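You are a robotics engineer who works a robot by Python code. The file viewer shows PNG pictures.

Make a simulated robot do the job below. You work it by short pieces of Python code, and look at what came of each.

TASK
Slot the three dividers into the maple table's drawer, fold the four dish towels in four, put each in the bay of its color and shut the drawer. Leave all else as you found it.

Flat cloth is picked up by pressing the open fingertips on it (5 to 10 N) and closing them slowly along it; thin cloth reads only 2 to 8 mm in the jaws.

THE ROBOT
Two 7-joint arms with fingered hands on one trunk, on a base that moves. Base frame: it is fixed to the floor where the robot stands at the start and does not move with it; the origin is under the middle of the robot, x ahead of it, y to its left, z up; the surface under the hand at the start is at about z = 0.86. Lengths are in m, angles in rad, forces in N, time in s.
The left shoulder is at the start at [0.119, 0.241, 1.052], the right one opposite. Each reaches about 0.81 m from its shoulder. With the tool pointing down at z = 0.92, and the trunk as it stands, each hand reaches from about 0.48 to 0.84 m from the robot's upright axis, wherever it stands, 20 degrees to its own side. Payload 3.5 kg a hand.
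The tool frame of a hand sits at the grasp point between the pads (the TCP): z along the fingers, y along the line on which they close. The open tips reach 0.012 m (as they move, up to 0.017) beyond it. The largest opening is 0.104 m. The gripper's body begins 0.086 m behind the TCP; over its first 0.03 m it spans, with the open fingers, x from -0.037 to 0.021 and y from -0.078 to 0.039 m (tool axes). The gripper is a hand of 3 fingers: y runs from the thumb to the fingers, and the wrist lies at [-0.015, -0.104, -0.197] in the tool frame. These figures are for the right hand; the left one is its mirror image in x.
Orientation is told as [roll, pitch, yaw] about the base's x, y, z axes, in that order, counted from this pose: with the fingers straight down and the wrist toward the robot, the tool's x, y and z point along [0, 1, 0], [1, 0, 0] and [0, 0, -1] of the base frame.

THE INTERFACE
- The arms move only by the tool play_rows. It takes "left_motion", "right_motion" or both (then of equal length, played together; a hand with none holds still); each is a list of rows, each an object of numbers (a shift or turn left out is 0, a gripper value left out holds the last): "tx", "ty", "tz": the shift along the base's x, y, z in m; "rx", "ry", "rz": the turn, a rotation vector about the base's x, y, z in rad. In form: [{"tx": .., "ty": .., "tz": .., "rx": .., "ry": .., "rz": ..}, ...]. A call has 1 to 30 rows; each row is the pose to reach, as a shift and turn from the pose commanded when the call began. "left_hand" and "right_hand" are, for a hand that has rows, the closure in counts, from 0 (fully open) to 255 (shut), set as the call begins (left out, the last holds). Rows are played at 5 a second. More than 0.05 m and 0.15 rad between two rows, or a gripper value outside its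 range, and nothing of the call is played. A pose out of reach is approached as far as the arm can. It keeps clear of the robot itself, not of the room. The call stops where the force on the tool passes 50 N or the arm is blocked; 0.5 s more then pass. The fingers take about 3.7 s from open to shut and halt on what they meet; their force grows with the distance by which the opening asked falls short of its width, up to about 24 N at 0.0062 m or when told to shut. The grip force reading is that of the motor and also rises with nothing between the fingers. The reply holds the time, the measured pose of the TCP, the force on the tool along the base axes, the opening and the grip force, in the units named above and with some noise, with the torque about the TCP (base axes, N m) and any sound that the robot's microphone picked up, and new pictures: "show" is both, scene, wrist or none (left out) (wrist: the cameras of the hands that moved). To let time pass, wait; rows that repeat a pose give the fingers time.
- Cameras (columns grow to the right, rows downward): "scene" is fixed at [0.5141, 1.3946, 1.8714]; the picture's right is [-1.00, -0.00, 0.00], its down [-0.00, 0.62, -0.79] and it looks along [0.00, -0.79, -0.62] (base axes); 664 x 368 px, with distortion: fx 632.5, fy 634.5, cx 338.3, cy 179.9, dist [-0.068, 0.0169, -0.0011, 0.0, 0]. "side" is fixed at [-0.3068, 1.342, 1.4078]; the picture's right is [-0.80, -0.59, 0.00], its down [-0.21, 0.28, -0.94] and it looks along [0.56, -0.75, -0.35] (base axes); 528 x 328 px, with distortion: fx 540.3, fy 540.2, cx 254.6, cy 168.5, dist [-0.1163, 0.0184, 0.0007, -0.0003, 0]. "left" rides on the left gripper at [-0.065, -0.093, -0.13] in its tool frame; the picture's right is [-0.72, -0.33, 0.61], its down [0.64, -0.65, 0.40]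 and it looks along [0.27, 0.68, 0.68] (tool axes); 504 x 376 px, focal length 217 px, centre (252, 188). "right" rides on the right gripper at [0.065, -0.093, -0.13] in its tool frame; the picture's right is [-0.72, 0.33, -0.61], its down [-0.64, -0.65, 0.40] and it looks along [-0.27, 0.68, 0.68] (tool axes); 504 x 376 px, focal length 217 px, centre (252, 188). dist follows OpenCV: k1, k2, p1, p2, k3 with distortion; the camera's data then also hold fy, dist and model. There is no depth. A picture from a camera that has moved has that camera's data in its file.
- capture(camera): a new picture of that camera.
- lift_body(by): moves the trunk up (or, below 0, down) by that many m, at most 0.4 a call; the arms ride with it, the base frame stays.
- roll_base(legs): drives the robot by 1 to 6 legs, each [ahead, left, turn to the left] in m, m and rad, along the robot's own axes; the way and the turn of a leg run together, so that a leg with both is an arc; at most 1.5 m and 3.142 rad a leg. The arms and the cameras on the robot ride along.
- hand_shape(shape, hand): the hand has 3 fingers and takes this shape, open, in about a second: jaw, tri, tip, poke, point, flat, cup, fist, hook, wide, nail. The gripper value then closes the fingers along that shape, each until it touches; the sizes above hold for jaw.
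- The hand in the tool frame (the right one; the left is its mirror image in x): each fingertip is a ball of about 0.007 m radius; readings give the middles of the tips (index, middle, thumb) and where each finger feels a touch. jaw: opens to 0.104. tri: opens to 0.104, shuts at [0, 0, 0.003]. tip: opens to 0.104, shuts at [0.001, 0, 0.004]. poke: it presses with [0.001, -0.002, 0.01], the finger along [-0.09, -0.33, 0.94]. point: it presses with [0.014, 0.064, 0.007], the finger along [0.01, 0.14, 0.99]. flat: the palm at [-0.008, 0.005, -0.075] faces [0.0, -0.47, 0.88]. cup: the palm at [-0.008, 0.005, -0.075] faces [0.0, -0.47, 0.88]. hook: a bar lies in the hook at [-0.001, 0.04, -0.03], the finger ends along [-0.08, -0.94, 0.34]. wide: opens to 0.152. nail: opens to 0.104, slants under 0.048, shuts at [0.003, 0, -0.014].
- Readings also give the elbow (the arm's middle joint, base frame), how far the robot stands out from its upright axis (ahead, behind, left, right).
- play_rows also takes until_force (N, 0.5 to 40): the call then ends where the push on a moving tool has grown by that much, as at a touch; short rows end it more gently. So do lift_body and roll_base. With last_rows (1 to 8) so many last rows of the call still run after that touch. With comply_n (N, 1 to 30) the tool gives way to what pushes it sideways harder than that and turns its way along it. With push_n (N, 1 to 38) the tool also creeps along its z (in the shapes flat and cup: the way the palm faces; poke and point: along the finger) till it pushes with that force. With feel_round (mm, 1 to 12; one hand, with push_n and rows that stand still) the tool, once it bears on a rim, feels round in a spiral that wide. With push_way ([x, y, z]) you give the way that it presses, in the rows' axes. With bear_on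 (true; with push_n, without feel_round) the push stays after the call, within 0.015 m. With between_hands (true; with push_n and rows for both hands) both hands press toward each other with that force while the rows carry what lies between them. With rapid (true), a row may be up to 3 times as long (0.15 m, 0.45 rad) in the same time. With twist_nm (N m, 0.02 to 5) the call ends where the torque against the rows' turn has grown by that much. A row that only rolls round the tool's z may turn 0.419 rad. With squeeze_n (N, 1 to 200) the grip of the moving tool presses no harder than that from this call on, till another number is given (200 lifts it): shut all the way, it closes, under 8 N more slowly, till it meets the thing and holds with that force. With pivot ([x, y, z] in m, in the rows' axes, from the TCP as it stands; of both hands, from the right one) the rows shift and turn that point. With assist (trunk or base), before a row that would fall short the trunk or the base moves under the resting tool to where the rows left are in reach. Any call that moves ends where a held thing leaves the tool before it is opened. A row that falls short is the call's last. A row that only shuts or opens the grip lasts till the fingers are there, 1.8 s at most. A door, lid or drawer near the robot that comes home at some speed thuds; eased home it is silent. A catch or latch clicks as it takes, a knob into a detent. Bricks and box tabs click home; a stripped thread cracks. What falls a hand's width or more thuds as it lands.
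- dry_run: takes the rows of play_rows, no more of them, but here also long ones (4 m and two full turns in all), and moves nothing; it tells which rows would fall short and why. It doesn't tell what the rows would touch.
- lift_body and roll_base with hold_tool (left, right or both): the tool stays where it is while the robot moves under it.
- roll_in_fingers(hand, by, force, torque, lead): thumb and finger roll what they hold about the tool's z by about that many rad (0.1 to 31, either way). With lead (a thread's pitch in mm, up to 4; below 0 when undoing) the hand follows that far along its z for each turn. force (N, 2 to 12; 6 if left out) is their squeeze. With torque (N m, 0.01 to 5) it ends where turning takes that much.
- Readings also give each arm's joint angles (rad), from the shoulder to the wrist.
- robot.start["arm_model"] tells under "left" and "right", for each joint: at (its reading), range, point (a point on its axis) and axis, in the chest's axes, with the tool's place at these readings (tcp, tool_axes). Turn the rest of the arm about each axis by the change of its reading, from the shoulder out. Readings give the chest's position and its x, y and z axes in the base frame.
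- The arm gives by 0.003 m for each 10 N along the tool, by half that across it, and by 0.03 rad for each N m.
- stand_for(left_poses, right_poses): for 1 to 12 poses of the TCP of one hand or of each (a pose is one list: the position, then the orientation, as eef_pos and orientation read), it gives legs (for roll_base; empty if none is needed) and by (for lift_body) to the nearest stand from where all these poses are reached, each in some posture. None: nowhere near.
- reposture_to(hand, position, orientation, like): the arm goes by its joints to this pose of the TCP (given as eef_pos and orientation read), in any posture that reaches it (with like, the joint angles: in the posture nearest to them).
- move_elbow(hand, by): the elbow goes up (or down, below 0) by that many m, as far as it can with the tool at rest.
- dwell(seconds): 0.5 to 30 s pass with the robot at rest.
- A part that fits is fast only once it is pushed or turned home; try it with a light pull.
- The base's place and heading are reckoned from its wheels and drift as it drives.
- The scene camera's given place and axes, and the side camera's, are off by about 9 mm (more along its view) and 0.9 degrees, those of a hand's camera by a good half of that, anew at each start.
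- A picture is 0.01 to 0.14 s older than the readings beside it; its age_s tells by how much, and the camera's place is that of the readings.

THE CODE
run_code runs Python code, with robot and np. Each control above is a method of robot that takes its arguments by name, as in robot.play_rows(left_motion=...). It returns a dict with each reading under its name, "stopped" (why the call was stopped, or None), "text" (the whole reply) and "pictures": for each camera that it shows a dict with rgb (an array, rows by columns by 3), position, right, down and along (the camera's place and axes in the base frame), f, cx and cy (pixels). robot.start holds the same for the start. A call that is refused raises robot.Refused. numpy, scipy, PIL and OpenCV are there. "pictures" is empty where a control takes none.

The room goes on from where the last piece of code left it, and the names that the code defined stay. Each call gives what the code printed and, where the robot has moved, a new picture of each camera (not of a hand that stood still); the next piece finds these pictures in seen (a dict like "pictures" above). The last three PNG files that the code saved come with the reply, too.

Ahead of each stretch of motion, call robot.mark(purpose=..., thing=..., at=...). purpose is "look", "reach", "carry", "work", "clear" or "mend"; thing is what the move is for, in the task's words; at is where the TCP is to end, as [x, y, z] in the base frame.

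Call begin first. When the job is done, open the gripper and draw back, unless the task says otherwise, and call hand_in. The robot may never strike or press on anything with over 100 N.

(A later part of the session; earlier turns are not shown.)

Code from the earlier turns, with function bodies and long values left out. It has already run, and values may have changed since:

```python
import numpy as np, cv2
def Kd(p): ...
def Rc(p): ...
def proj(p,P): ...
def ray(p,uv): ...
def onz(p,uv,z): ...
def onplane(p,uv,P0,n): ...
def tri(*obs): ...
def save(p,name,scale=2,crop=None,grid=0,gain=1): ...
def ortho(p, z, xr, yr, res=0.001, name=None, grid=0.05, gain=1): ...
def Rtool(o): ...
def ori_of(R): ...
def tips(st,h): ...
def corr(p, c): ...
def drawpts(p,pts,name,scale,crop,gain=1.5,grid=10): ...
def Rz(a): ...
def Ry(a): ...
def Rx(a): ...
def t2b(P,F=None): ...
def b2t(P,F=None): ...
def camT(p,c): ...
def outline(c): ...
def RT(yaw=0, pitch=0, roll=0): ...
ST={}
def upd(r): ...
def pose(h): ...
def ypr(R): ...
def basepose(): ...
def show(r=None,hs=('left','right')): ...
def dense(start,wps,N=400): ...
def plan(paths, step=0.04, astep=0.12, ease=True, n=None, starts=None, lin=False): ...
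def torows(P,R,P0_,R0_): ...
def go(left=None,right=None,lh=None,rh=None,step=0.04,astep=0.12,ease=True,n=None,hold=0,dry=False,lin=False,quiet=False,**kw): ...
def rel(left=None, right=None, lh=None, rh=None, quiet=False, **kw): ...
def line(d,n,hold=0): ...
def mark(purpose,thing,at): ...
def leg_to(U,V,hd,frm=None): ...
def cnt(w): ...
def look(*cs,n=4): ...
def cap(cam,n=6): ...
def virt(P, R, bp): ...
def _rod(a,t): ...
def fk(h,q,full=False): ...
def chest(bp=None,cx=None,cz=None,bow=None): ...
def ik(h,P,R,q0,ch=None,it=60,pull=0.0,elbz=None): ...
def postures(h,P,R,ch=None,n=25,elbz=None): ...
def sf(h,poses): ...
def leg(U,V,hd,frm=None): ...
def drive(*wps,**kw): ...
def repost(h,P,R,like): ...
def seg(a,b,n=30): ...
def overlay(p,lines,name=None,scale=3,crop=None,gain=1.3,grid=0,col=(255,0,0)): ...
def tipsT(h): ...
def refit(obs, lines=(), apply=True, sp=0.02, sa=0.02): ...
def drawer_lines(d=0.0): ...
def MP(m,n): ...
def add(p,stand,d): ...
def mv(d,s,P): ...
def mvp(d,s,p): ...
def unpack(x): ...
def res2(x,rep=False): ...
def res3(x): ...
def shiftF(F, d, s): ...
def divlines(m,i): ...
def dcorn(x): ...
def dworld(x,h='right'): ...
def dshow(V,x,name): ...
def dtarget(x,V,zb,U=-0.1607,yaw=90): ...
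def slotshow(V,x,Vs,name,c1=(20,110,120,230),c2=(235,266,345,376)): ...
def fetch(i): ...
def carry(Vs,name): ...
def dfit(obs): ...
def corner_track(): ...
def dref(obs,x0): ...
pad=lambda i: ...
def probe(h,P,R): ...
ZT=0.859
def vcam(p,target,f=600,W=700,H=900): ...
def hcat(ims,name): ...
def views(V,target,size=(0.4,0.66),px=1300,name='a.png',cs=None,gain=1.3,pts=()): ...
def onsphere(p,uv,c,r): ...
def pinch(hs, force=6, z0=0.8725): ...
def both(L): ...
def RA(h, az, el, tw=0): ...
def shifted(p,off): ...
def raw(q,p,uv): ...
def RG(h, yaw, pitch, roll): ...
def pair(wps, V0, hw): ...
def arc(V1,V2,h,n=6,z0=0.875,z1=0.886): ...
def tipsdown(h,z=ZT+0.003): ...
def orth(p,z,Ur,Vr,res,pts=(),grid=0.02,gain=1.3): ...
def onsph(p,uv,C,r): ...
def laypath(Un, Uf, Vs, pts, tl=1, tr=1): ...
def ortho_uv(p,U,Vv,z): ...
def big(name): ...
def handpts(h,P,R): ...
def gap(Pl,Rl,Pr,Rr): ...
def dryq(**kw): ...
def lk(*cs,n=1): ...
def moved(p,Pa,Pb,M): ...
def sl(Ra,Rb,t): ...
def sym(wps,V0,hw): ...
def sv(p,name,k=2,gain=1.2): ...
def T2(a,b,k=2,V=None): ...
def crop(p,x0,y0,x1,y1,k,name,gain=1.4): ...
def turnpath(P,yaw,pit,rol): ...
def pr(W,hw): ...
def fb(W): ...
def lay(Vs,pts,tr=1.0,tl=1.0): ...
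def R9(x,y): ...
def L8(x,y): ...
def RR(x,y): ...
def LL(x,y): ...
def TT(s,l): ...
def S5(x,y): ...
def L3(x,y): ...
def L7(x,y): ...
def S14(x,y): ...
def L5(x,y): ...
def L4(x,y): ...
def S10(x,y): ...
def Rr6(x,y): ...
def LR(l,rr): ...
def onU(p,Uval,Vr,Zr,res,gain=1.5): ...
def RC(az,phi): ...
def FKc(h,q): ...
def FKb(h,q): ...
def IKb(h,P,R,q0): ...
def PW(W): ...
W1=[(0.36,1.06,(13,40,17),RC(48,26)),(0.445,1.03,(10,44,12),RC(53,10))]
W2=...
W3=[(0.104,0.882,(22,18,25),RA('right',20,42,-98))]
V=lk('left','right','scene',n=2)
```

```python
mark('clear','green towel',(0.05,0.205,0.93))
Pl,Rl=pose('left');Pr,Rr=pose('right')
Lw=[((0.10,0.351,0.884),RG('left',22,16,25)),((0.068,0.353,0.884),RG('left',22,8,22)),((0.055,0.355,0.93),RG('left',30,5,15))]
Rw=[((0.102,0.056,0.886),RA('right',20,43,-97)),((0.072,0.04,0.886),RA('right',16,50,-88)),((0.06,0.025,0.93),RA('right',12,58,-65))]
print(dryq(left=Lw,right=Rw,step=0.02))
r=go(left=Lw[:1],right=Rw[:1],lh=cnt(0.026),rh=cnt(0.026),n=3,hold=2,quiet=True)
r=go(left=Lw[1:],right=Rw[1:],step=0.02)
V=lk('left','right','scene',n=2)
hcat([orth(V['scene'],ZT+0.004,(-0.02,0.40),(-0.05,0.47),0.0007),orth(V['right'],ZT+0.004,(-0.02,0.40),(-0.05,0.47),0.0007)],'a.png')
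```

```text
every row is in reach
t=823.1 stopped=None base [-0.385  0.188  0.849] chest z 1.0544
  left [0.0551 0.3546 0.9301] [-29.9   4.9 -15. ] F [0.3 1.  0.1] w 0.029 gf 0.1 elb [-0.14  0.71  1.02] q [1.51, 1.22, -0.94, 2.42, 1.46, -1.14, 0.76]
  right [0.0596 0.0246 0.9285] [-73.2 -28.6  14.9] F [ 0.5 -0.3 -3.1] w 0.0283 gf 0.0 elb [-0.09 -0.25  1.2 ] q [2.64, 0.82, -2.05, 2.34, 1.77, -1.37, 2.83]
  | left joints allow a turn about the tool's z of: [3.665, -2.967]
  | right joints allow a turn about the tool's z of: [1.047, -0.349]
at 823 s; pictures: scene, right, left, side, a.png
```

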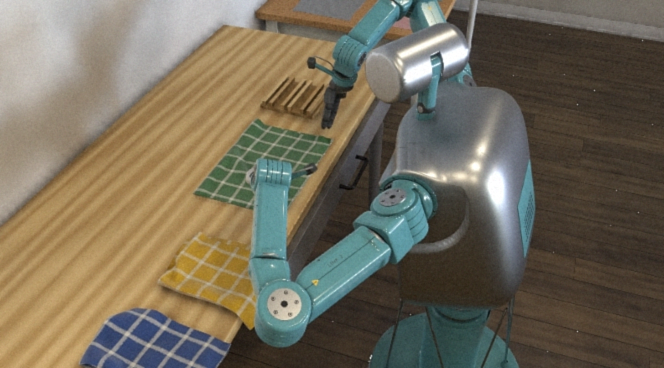

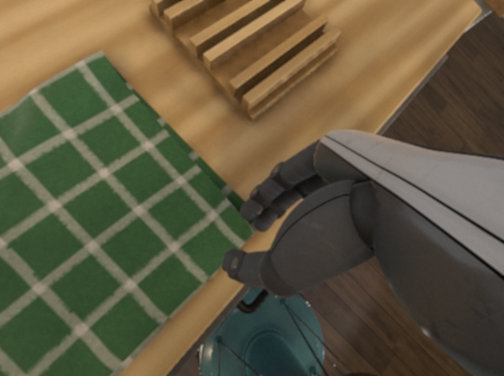

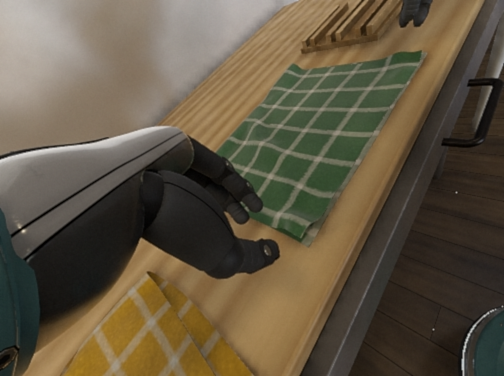

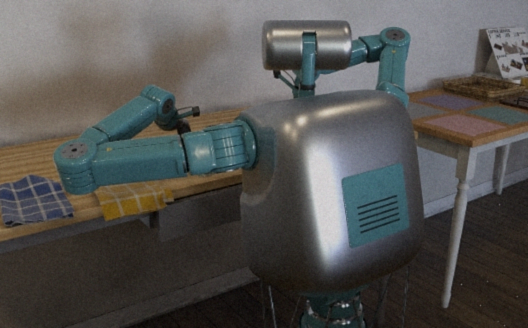

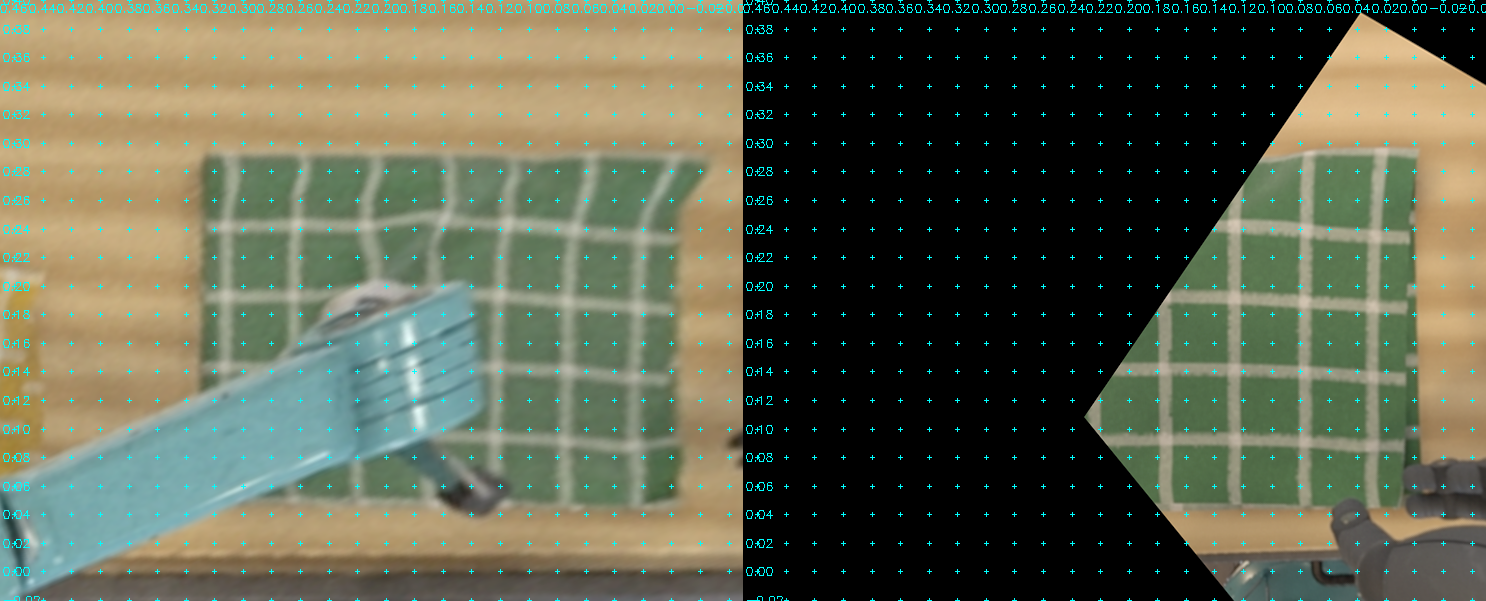

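```python
Vc=0.167
Pl,Rl=pose('left');Pr,Rr=pose('right')
Rl1=RT(-93,0);Rr1=RT(88,0)
La=[((0.17,0.29,0.95),sl(Rl,Rl1,0.5)),((0.255,0.185,0.925),Rl1),((0.262,Vc,0.882),Rl1)]
Ra=[((0.068,0.07,0.95),sl(Rr,Rr1,0.5)),((0.07,0.155,0.925),Rr1),((0.07,Vc,0.880),Rr1)]
print(dryq(left=La,right=Ra))
print([gap(np.array(a[0]),a[1],np.array(b[0]),b[1]) for a,b in zip(La,Ra)])
Un,Uf=0.002,0.172
pts=[(0.04,0.004,1.032,4),(0.004,0.005,1.026,8),(0,0.04,1.008,14),(0,0.08,0.985,20),(0,0.12,0.95,25),(0,0.15,0.915,28),(0,0.17,0.888,30)]
for Vs in (0.005,0.1,0.2):
    d=lay(Vs,pts,tr=0.7)
    print(Vs,dryq(left=La[1:]+[((0.245,Vc,1.03),Rl1)]+d['left'],right=Ra[1:]+[((0.075,Vc,1.03),Rr1)]+d['right'],step=0.05,astep=0.15,ease=False) if 0 else '')
    print(Vs,dryq(left=[((0.245,Vc,1.0),Rl1)]+d['left'],right=[((0.075,Vc,1.0),Rr1)]+d['right'],step=0.05,astep=0.15,n=30))
```

```text
every row is in reach
[(np.float64(0.183), 1, 1), (np.float64(0.109), 3, 3), (np.float64(0.104), 6, 3)]
0.005 
0.005 left hand would fall short: row 22, 23, 24 (row 22: the arm is stretched; short by 0.03 m and 0.017 rad; another posture of the arm reaches the last pose; with assist the robot looks for a place from which the rows are in reach)
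0.1 
0.1 every row is in reach
0.2 
0.2 every row is in reach
at 823 s; pictures: scene, side
```

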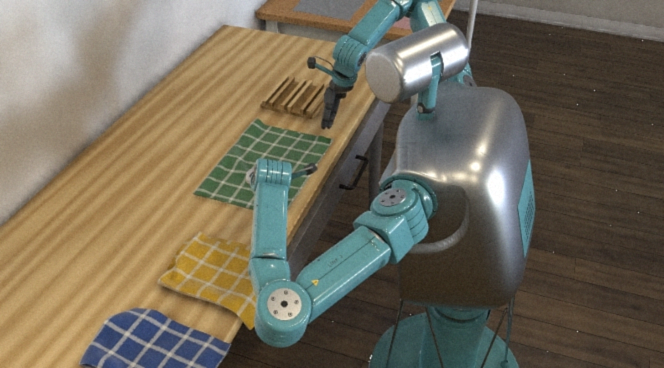

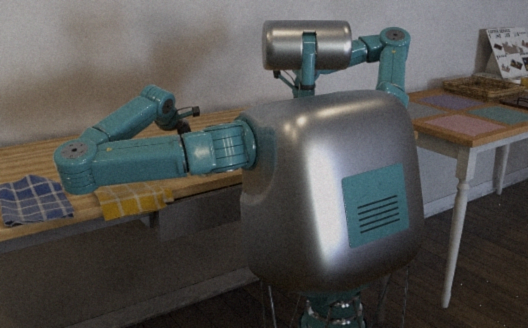

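```python
mark('reach','green towel',(0.07,Vc,0.88))
r=go(left=La,right=Ra,lh=cnt(0.06),rh=cnt(0.06))
V=lk('left','right','scene',n=2)
pp=[t for h in ('left','right') for t in tipsT(h)]
hcat([orth(V['left'],ZT+0.004,(0.0,0.34),(-0.03,0.37),0.0006,pts=pp),orth(V['right'],ZT+0.004,(0.0,0.34),(-0.03,0.37),0.0006,pts=pp),orth(V['scene'],ZT+0.004,(0.0,0.34),(-0.03,0.37),0.0006,pts=pp)][:2],'a.png')
hcat([orth(V['scene'],ZT+0.004,(0.0,0.34),(-0.03,0.37),0.0006,pts=pp)],'b.png')
```

```text
t=829.0 stopped=None base [-0.385  0.188  0.849] chest z 1.0542
  left [0.2619 0.1672 0.8814] [-93.1  -0.   -0.1] F [-0.6  1.1  0.5] w 0.0578 gf 0.1 elb [0.03 0.4  1.04] q [1.79, -0.04, -1.16, 0.59, 1.75, -1.42, -1.05]
  right [0.0702 0.1675 0.88  ] [88.2 -0.1  0.2] F [ 0.9 -0.4 -0.5] w 0.0586 gf 0.1 elb [-0.   -0.2   1.11] q [2.11, 0.62, -1.77, 2.0, 1.89, -0.81, -0.25]
  | left joints allow a turn about the tool's z of: [0.0, -2.618]
  | right joints allow a turn about the tool's z of: [3.665, -2.967]
at 829 s; pictures: scene, right, left, side, a.png, b.png
```

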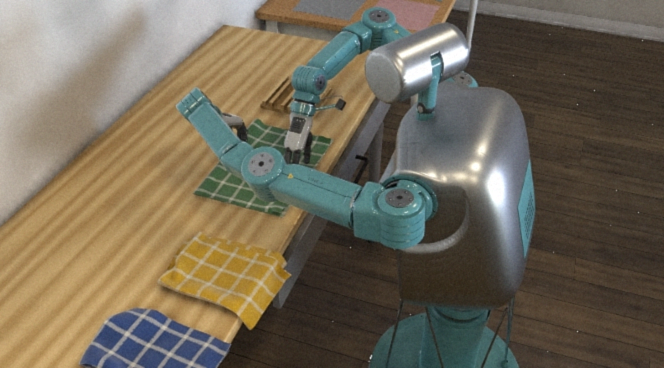

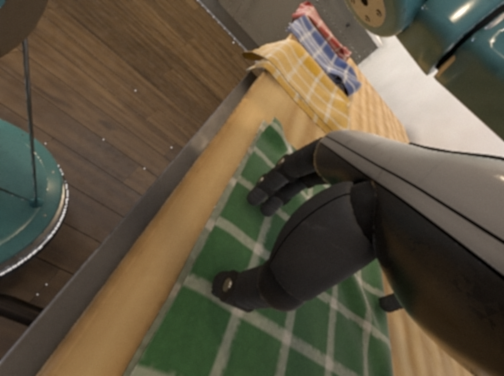

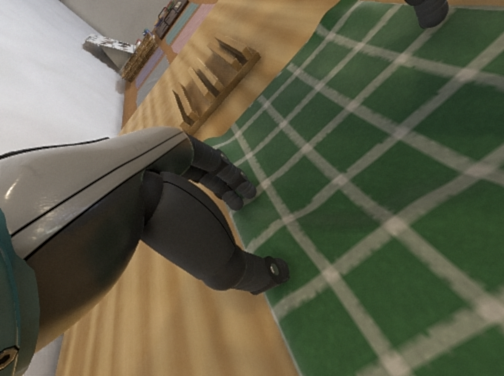

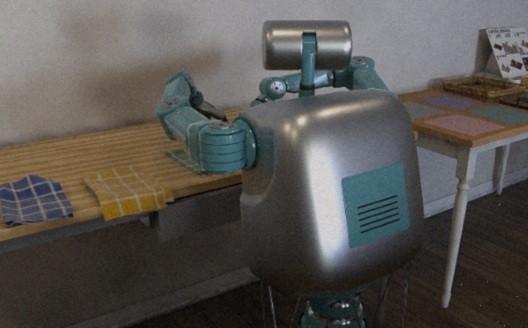

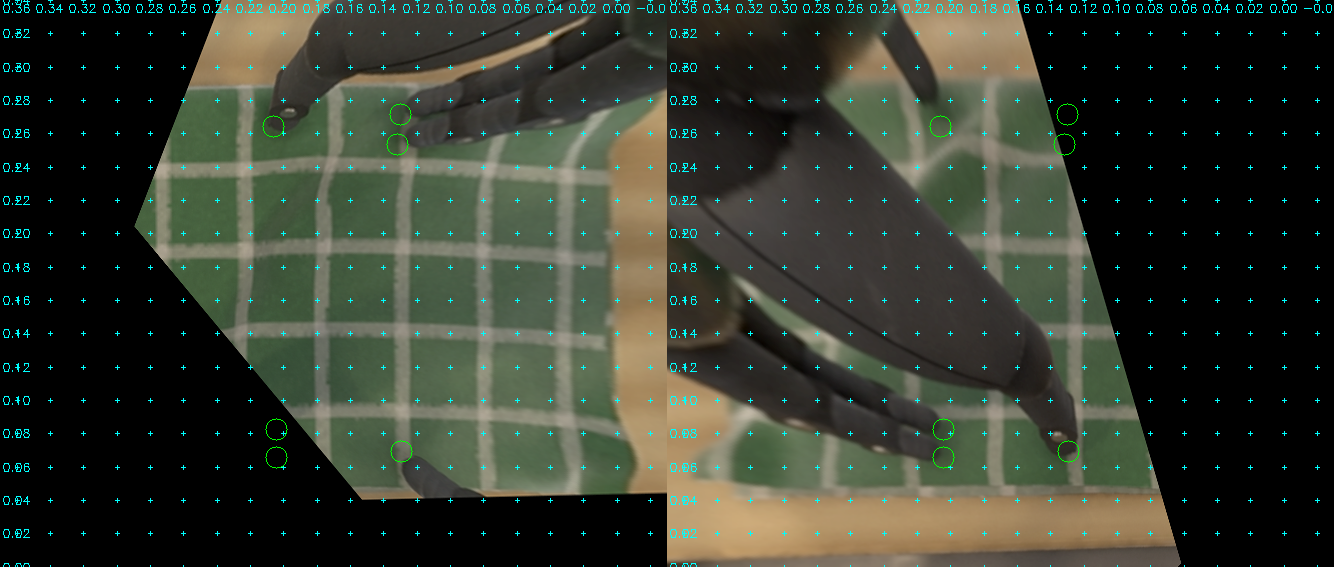

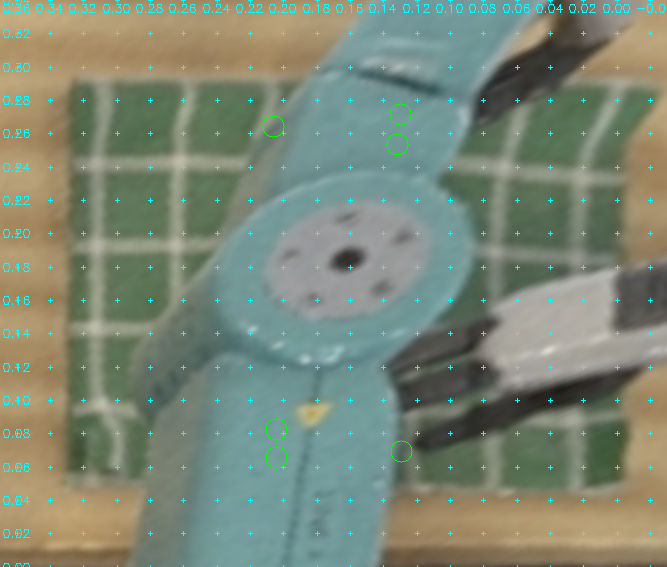

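```python
mark('work','green towel',(0.07,Vc,0.90))
r=pinch(['left','right'],force=7)
Pl,Rl=pose('left');Pr,Rr=pose('right')
r=go(left=[((Pl[0]-0.006,Vc,0.925),Rl1)],right=[((Pr[0]+0.003,Vc,0.925),Rr1)],step=0.015)
print(ST['left_fingertips'],ST['right_fingertips'])
V=lk('left','right','scene',n=2)
hcat([crop(V['left'],0,0,504,376,1.8,None),crop(V['right'],0,0,504,376,1.8,None)],'c.png')
```

```text
t=834.6 stopped=None base [-0.385  0.188  0.849] chest z 1.0543
  left [0.2612 0.1674 0.8738] [-92.9  -0.    0.1] F [-0.3  1.7  6.5] w 0.0 gf 24.0 elb [0.04 0.4  1.04] q [1.78, -0.03, -1.16, 0.61, 1.74, -1.4, -1.05]
  right [0.0696 0.1688 0.8755] [88.2  0.2  0.1] F [-0.   1.3  8.1] w 0.0 gf 24.0 elb [-0.  -0.2  1.1] q [2.09, 0.62, -1.77, 2.0, 1.87, -0.8, -0.24]
  | left joints allow a turn about the tool's z of: [0.0, -2.618]
  | right joints allow a turn about the tool's z of: [3.491, -2.967]
left z at touch 0.8733 [[-0.0071, 0.0021, 0.0035], [0.0118, 0.0013, 0.004], [-0.0001, -0.0129, 0.0029]]
right z at touch 0.8733 [[0.0047, -0.0004, 0.0023], [-0.0132, 0.0, 0.0042], [-0.0008, -0.0153, 0.0029]]
t=836.1 stopped=None base [-0.385  0.188  0.849] chest z 1.0541
  left [0.2561 0.1669 0.9216] [-92.9  -0.    0. ] F [0.2 0.4 0.1] w 0.0 gf 24.3 elb [0.04 0.4  1.06] q [1.85, -0.02, -1.12, 0.63, 1.74, -1.47, -0.99]
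  right [0.0726 0.1654 0.9215] [87.9 -0.3  0.1] F [ 0. -1. -1.] w 0.0 gf 24.3 elb [-0.01 -0.2   1.12] q [2.15, 0.63, -1.69, 1.97, 1.97, -0.91, -0.25]
  | left joints allow a turn about the tool's z of: [0.0, -2.618]
  | right joints allow a turn about the tool's z of: [3.665, -2.793]
[[-0.0071, 0.0021, 0.0035], [0.0118, 0.0013, 0.004], [-0.0001, -0.0129, 0.0029]] [[0.0047, -0.0004, 0.0023], [-0.0132, 0.0, 0.0042], [-0.0008, -0.0153, 0.0029]]
at 836 s; pictures: scene, right, left, side, c.png
```

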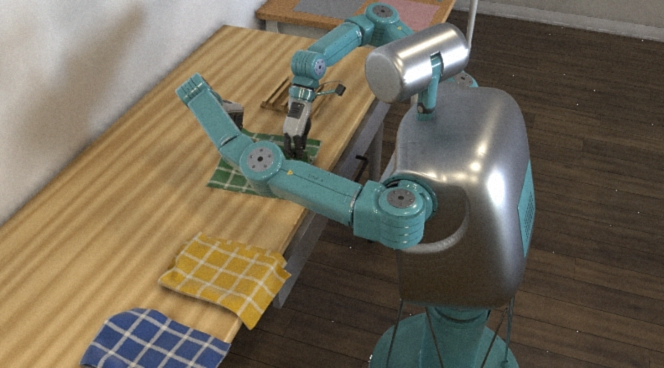

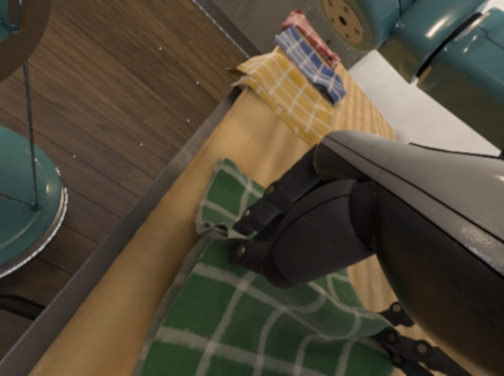

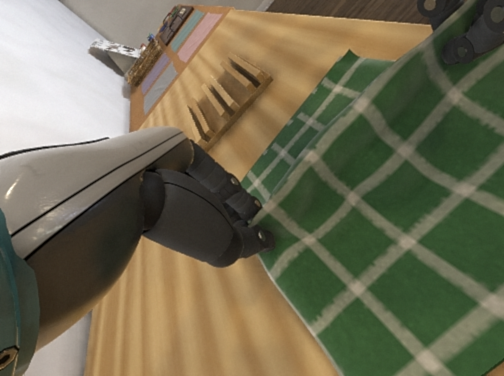

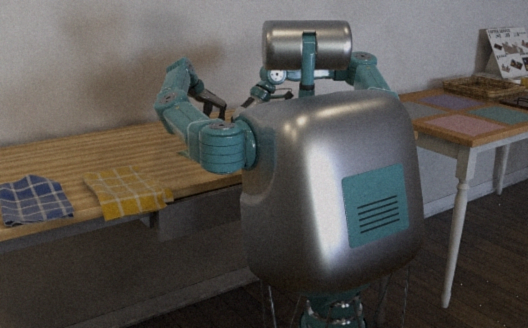

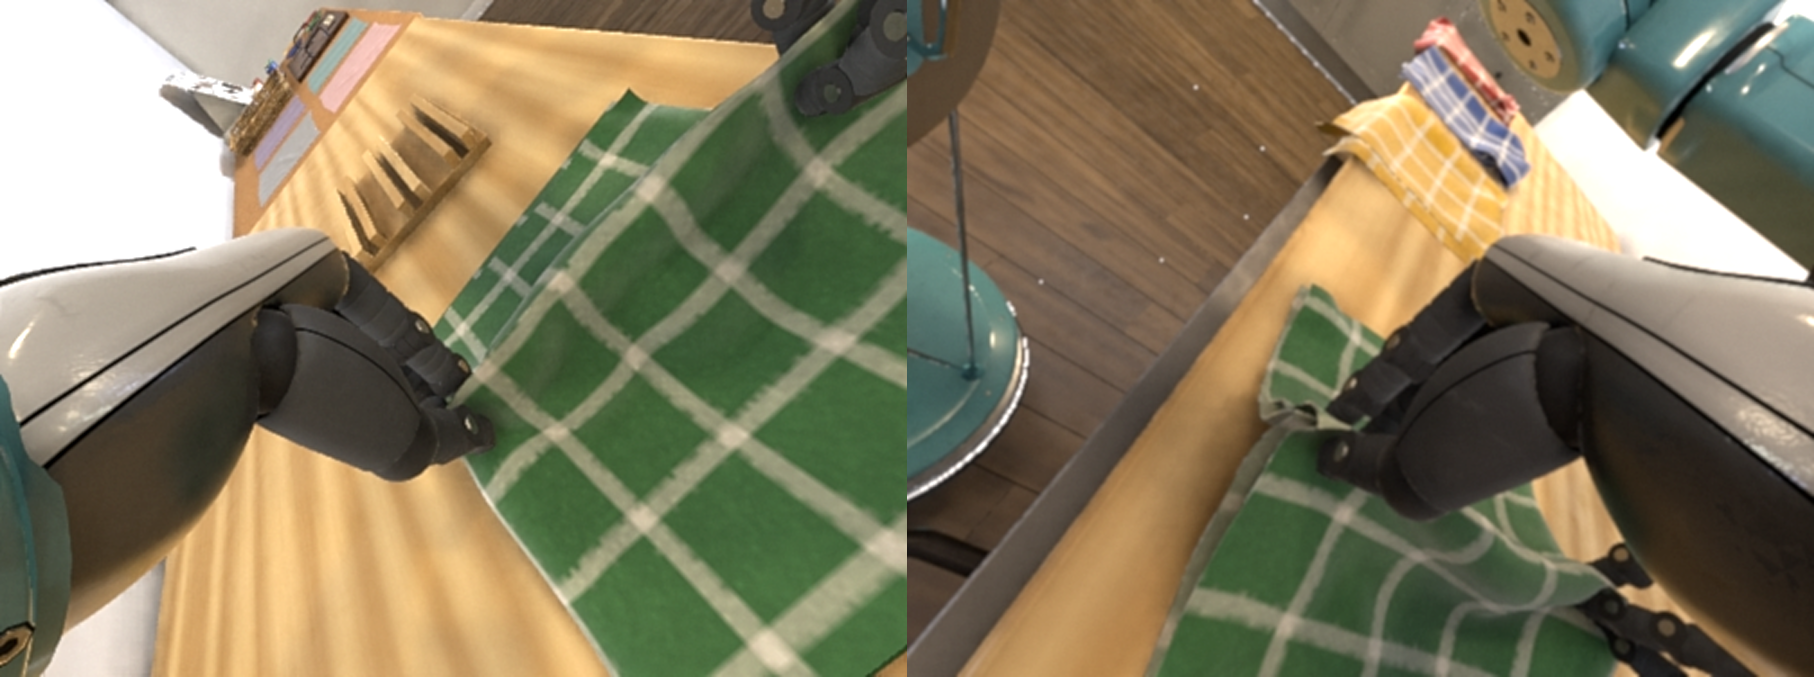

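```python
mark('work','green towel',(0.035,0.1,1.032))
Un,Uf=-0.006,0.180
ptsg=[(0.004,0.005,1.028,8),(0,0.04,1.008,14),(0,0.08,0.985,20),(0,0.12,0.95,25),(0,0.15,0.915,28),(0,0.17,0.888,30)]
for Vs in (0.04,0.06,0.08,0.1):
    d=lay(Vs,ptsg,tr=0.7)
    Lq=[((0.25,Vc,0.99),Rl1),((0.22,(Vc+Vs)/2,1.036),RT(-90,4))]+d['left'];Rq=[((0.064,Vc,0.99),Rr1),((0.034,(Vc+Vs)/2,1.036),RT(90,-3))]+d['right']
    print(Vs,dryq(left=Lq,right=Rq,step=0.04,n=28))
```

```text
0.04 every row is in reach
0.06 every row is in reach
0.08 every row is in reach
0.1 every row is in reach
at 836 s; pictures: scene, side
```

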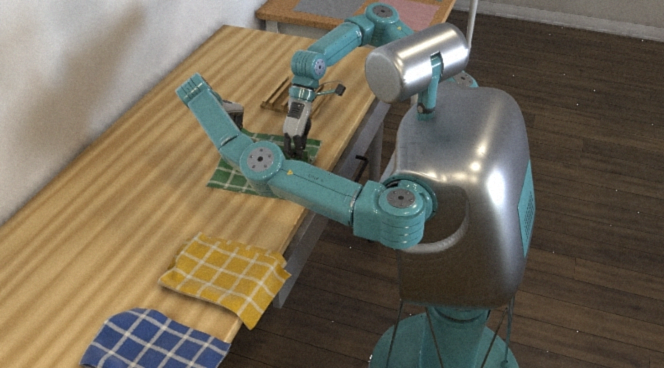

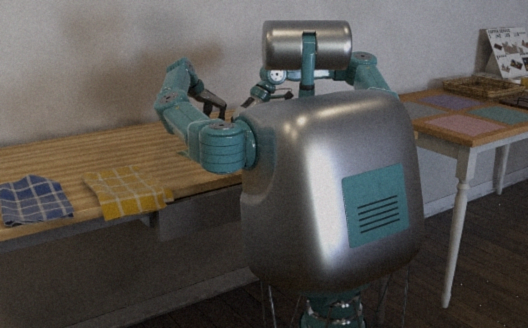

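```python
Vs=0.035
d=lay(Vs,ptsg,tr=0.7)
Lq=[((0.25,Vc,0.99),Rl1),((0.225,Vc-0.04,1.036),RT(-91,2))]+d['left'];Rq=[((0.064,Vc,0.99),Rr1),((0.039,Vc-0.04,1.036),RT(90,-2))]+d['right']
print(dryq(left=Lq,right=Rq,step=0.04,n=28))
r=go(left=Lq[:3],right=Rq[:3],step=0.025,hold=2)
V=lk('left','right','scene','side',n=2)
hcat([crop(V['scene'],200,60,400,260,4,None),crop(V['side'],120,60,320,260,4,None)],'a.png')
```

```text
every row is in reach
t=838.9 stopped=None base [-0.385  0.188  0.849] chest z 1.0541
  left [0.1833 0.0399 1.0277] [-89.2   7.8  -0.1] F [-0.2  0.8  0.3] w 0.0 gf 23.9 elb [0.02 0.37 1.13] q [2.12, -0.1, -1.42, 0.83, 2.13, -1.19, -0.62]
  right [-0.002   0.0398  1.0274] [89.9 -5.4  0. ] F [-0.2 -0.2  0.2] w 0.0 gf 23.4 elb [-0.1  -0.29  1.15] q [2.39, 1.0, -1.5, 2.14, 2.29, -1.31, -0.33]
  | left joints allow a turn about the tool's z of: [0.175, -1.92]
  | right joints allow a turn about the tool's z of: [3.316, -2.793]
at 840 s; pictures: scene, right, left, side, a.png
```

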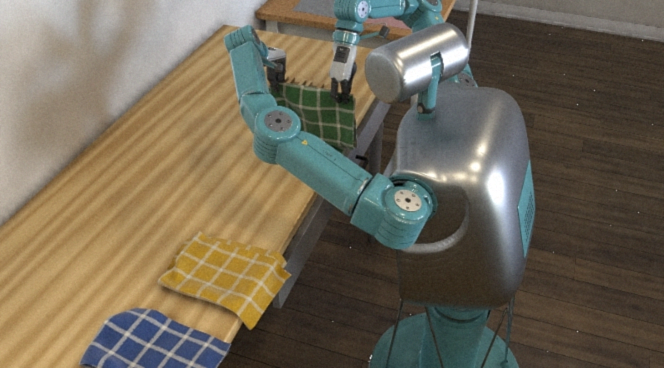

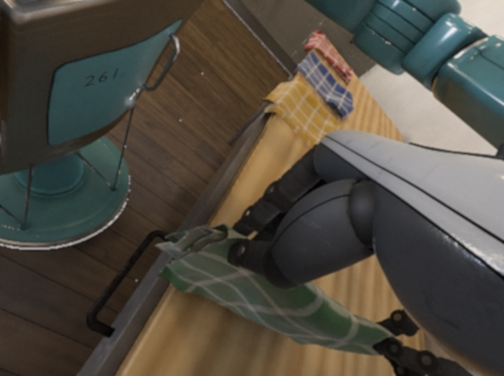

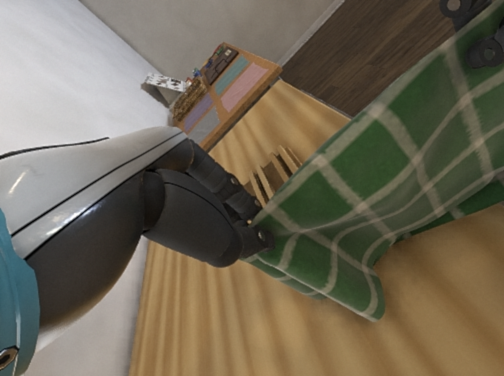

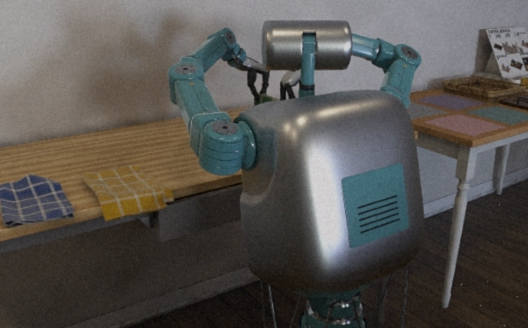

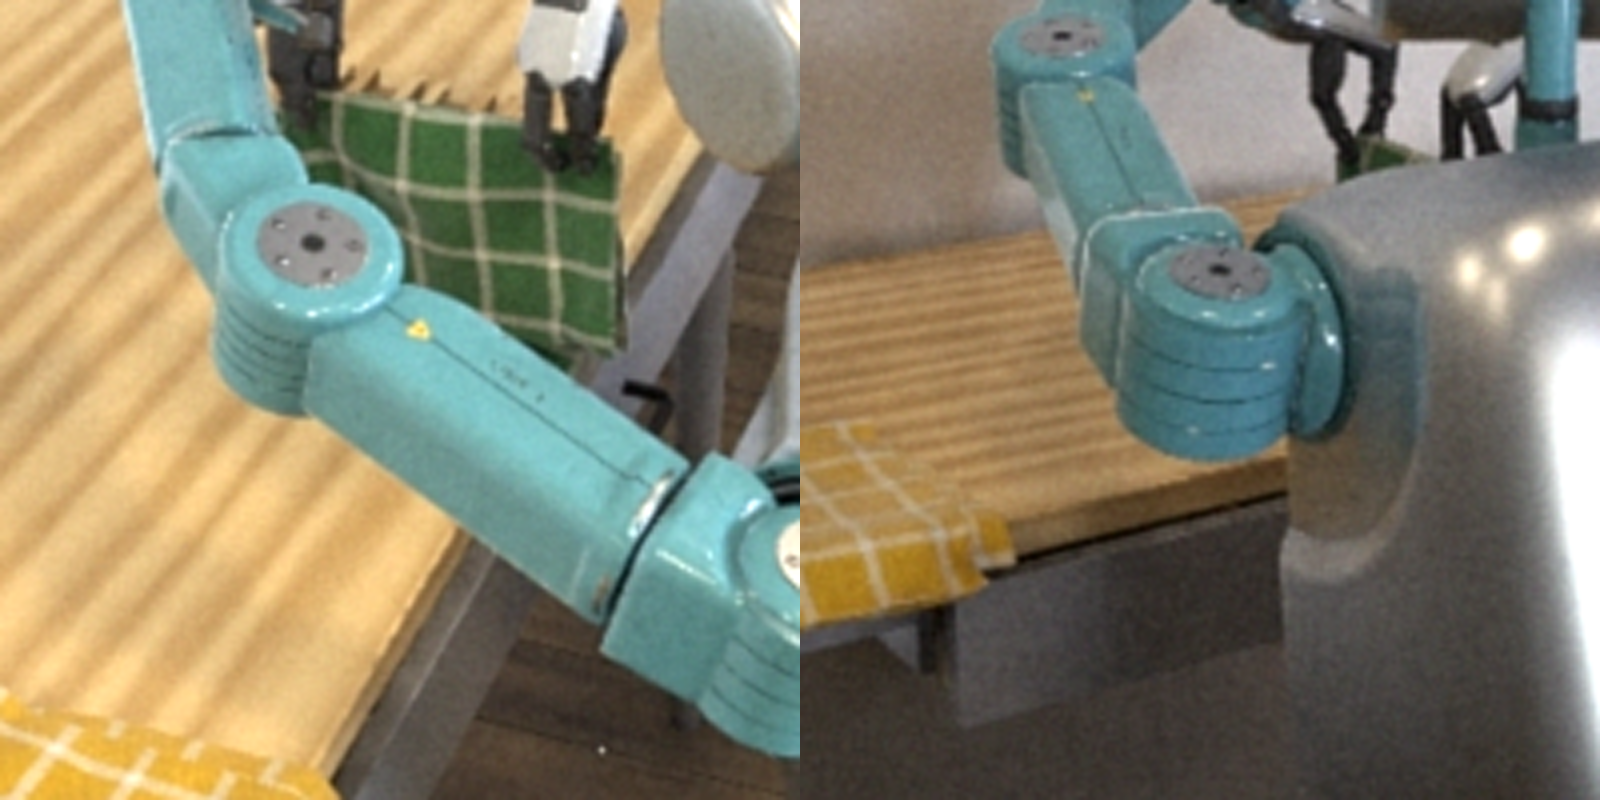

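```python
hcat([crop(V['left'],200,60,504,376,3,None),crop(V['right'],130,180,430,376,3,None,1.6)],'a.png')
```

```text
at 840 s; pictures: a.png
```

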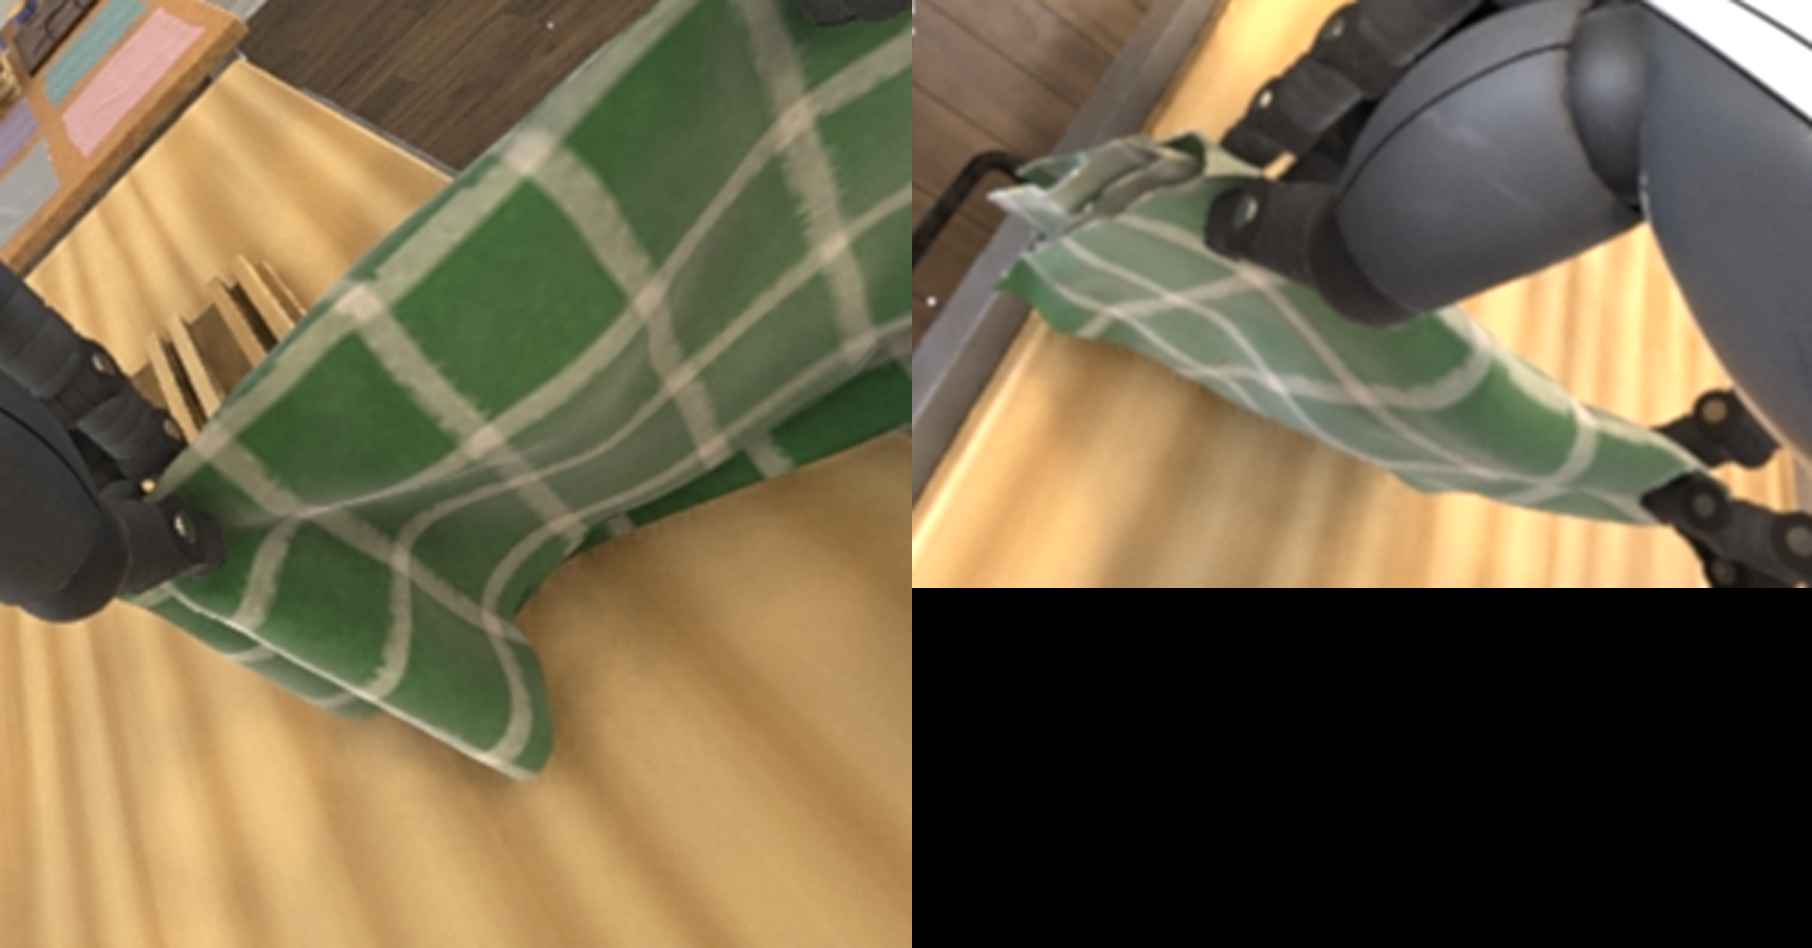

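```python
mark('work','green towel',(0.0,0.10,1.0))
Un,Uf=-0.007,0.184
p1=[(0.002,0.025,1.024,16),(0,0.055,1.012,24)]
d=lay(Vs,p1,tr=0.6)
print(dryq(**d,step=0.02))
r=go(**d,step=0.02)
V=lk('left','right',n=2)
hcat([crop(V['left'],200,60,504,376,3,None),crop(V['right'],130,130,430,376,3,None,1.6)],'a.png')
```

```text
every row is in reach
t=841.4 stopped=None base [-0.385  0.188  0.849] chest z 1.0535
  left [0.184  0.0898 1.0124] [-88.9  24.1   0.1] F [-0.3  0.9  0. ] w 0.0 gf 23.9 elb [0.03 0.48 1.07] q [1.92, 0.25, -1.32, 1.28, 2.13, -0.93, -0.64]
  right [-0.0066  0.0903  1.0116] [ 89.9 -14.3  -0.1] F [ 0.7 -1.4  0.5] w 0.0 gf 24.2 elb [-0.06 -0.23  1.18] q [2.44, 0.74, -1.57, 2.12, 2.21, -1.29, -0.15]
  | left joints allow a turn about the tool's z of: [0.698, -2.793]
  | right joints allow a turn about the tool's z of: [3.316, -2.793]
at 843 s; pictures: scene, right, left, side, a.png
```

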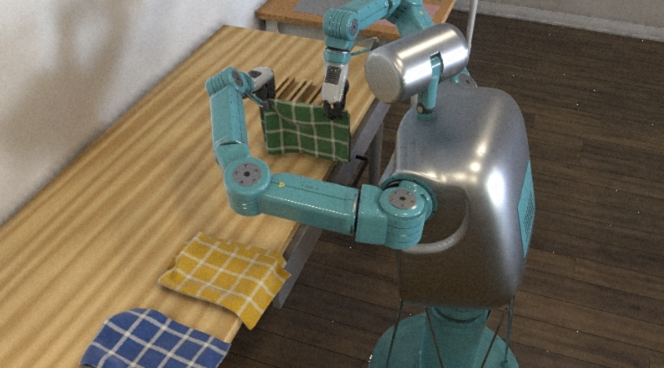

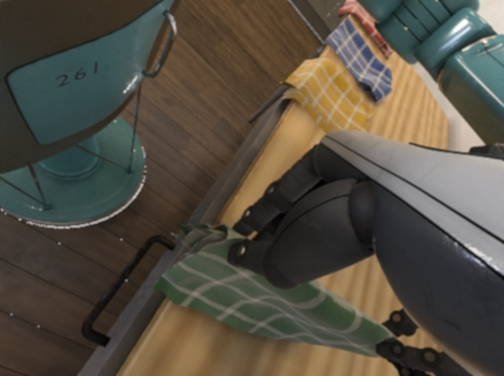

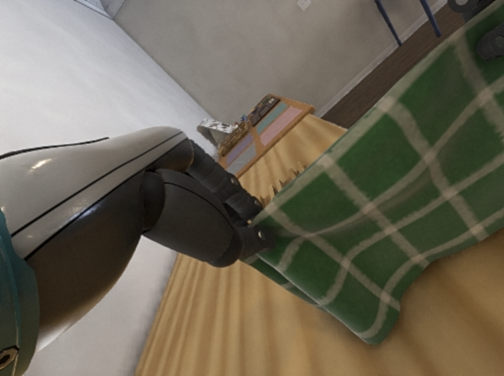

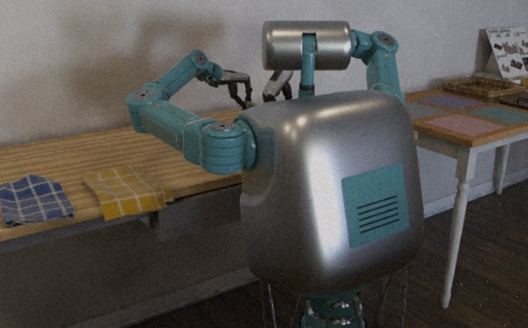

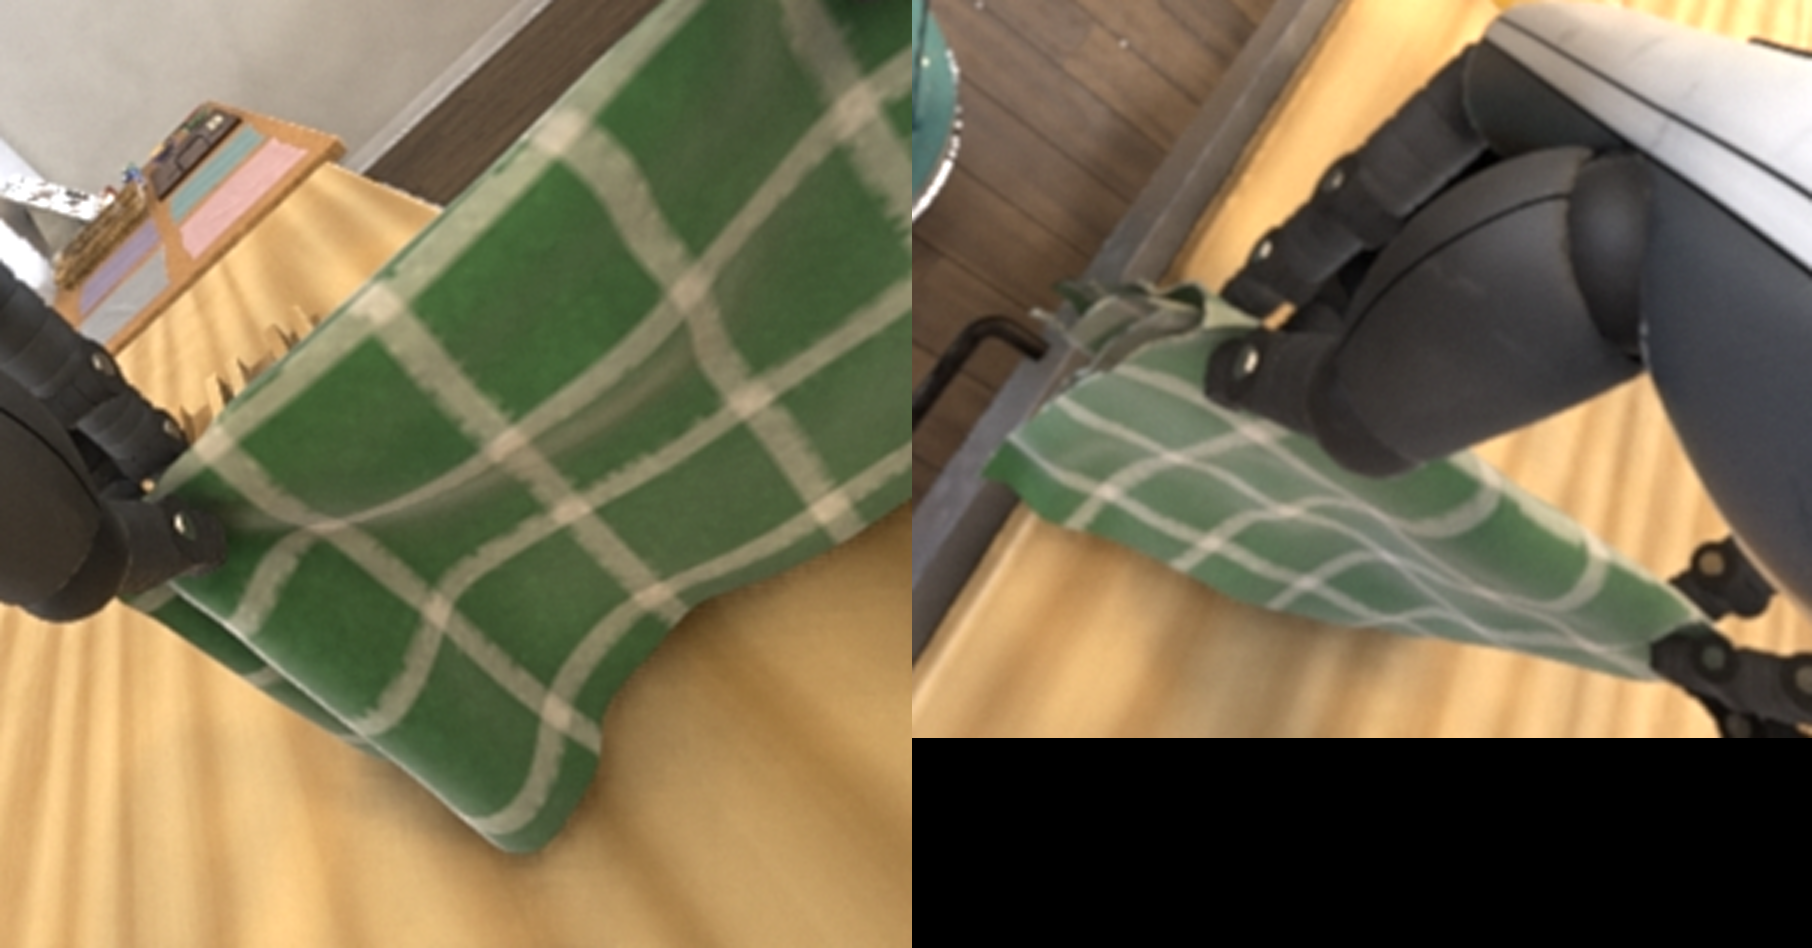

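```python
print(onz(V['left'],(374,343),ZT),onz(V['left'],(400,305),ZT),onz(V['left'],(470,248),ZT))
p1=[(0,0.09,0.995,26),(0,0.125,0.962,28)]
d=lay(Vs,p1,tr=0.7)
r=go(**d,step=0.025)
V=lk('left','right','scene',n=2)
hcat([crop(V['left'],200,60,504,376,3,None),crop(V['right'],100,130,400,376,3,None,1.6)],'a.png')
```

```text
[0.184  0.1219 0.859 ] [0.1462 0.1045 0.859 ] [0.0691 0.0902 0.859 ]
t=844.1 stopped=None base [-0.385  0.188  0.849] chest z 1.0535
  left [0.1846 0.1604 0.9617] [-88.9  28.   -0. ] F [-1.2  0.7  0.3] w 0.0 gf 24.0 elb [0.01 0.55 1.02] q [1.74, 0.48, -1.27, 1.46, 2.17, -0.9, -0.8]
  right [-0.0071  0.16    0.962 ] [ 89.9 -19.9  -0.1] F [ 0.1 -1.1  0.1] w 0.0 gf 23.9 elb [-0.01 -0.15  1.2 ] q [2.41, 0.43, -1.66, 2.05, 2.08, -1.17, 0.01]
  | left joints allow a turn about the tool's z of: [1.222, -0.524]
  | right joints allow a turn about the tool's z of: [1.745, -2.793]
at 844 s; pictures: scene, right, left, side, a.png
```

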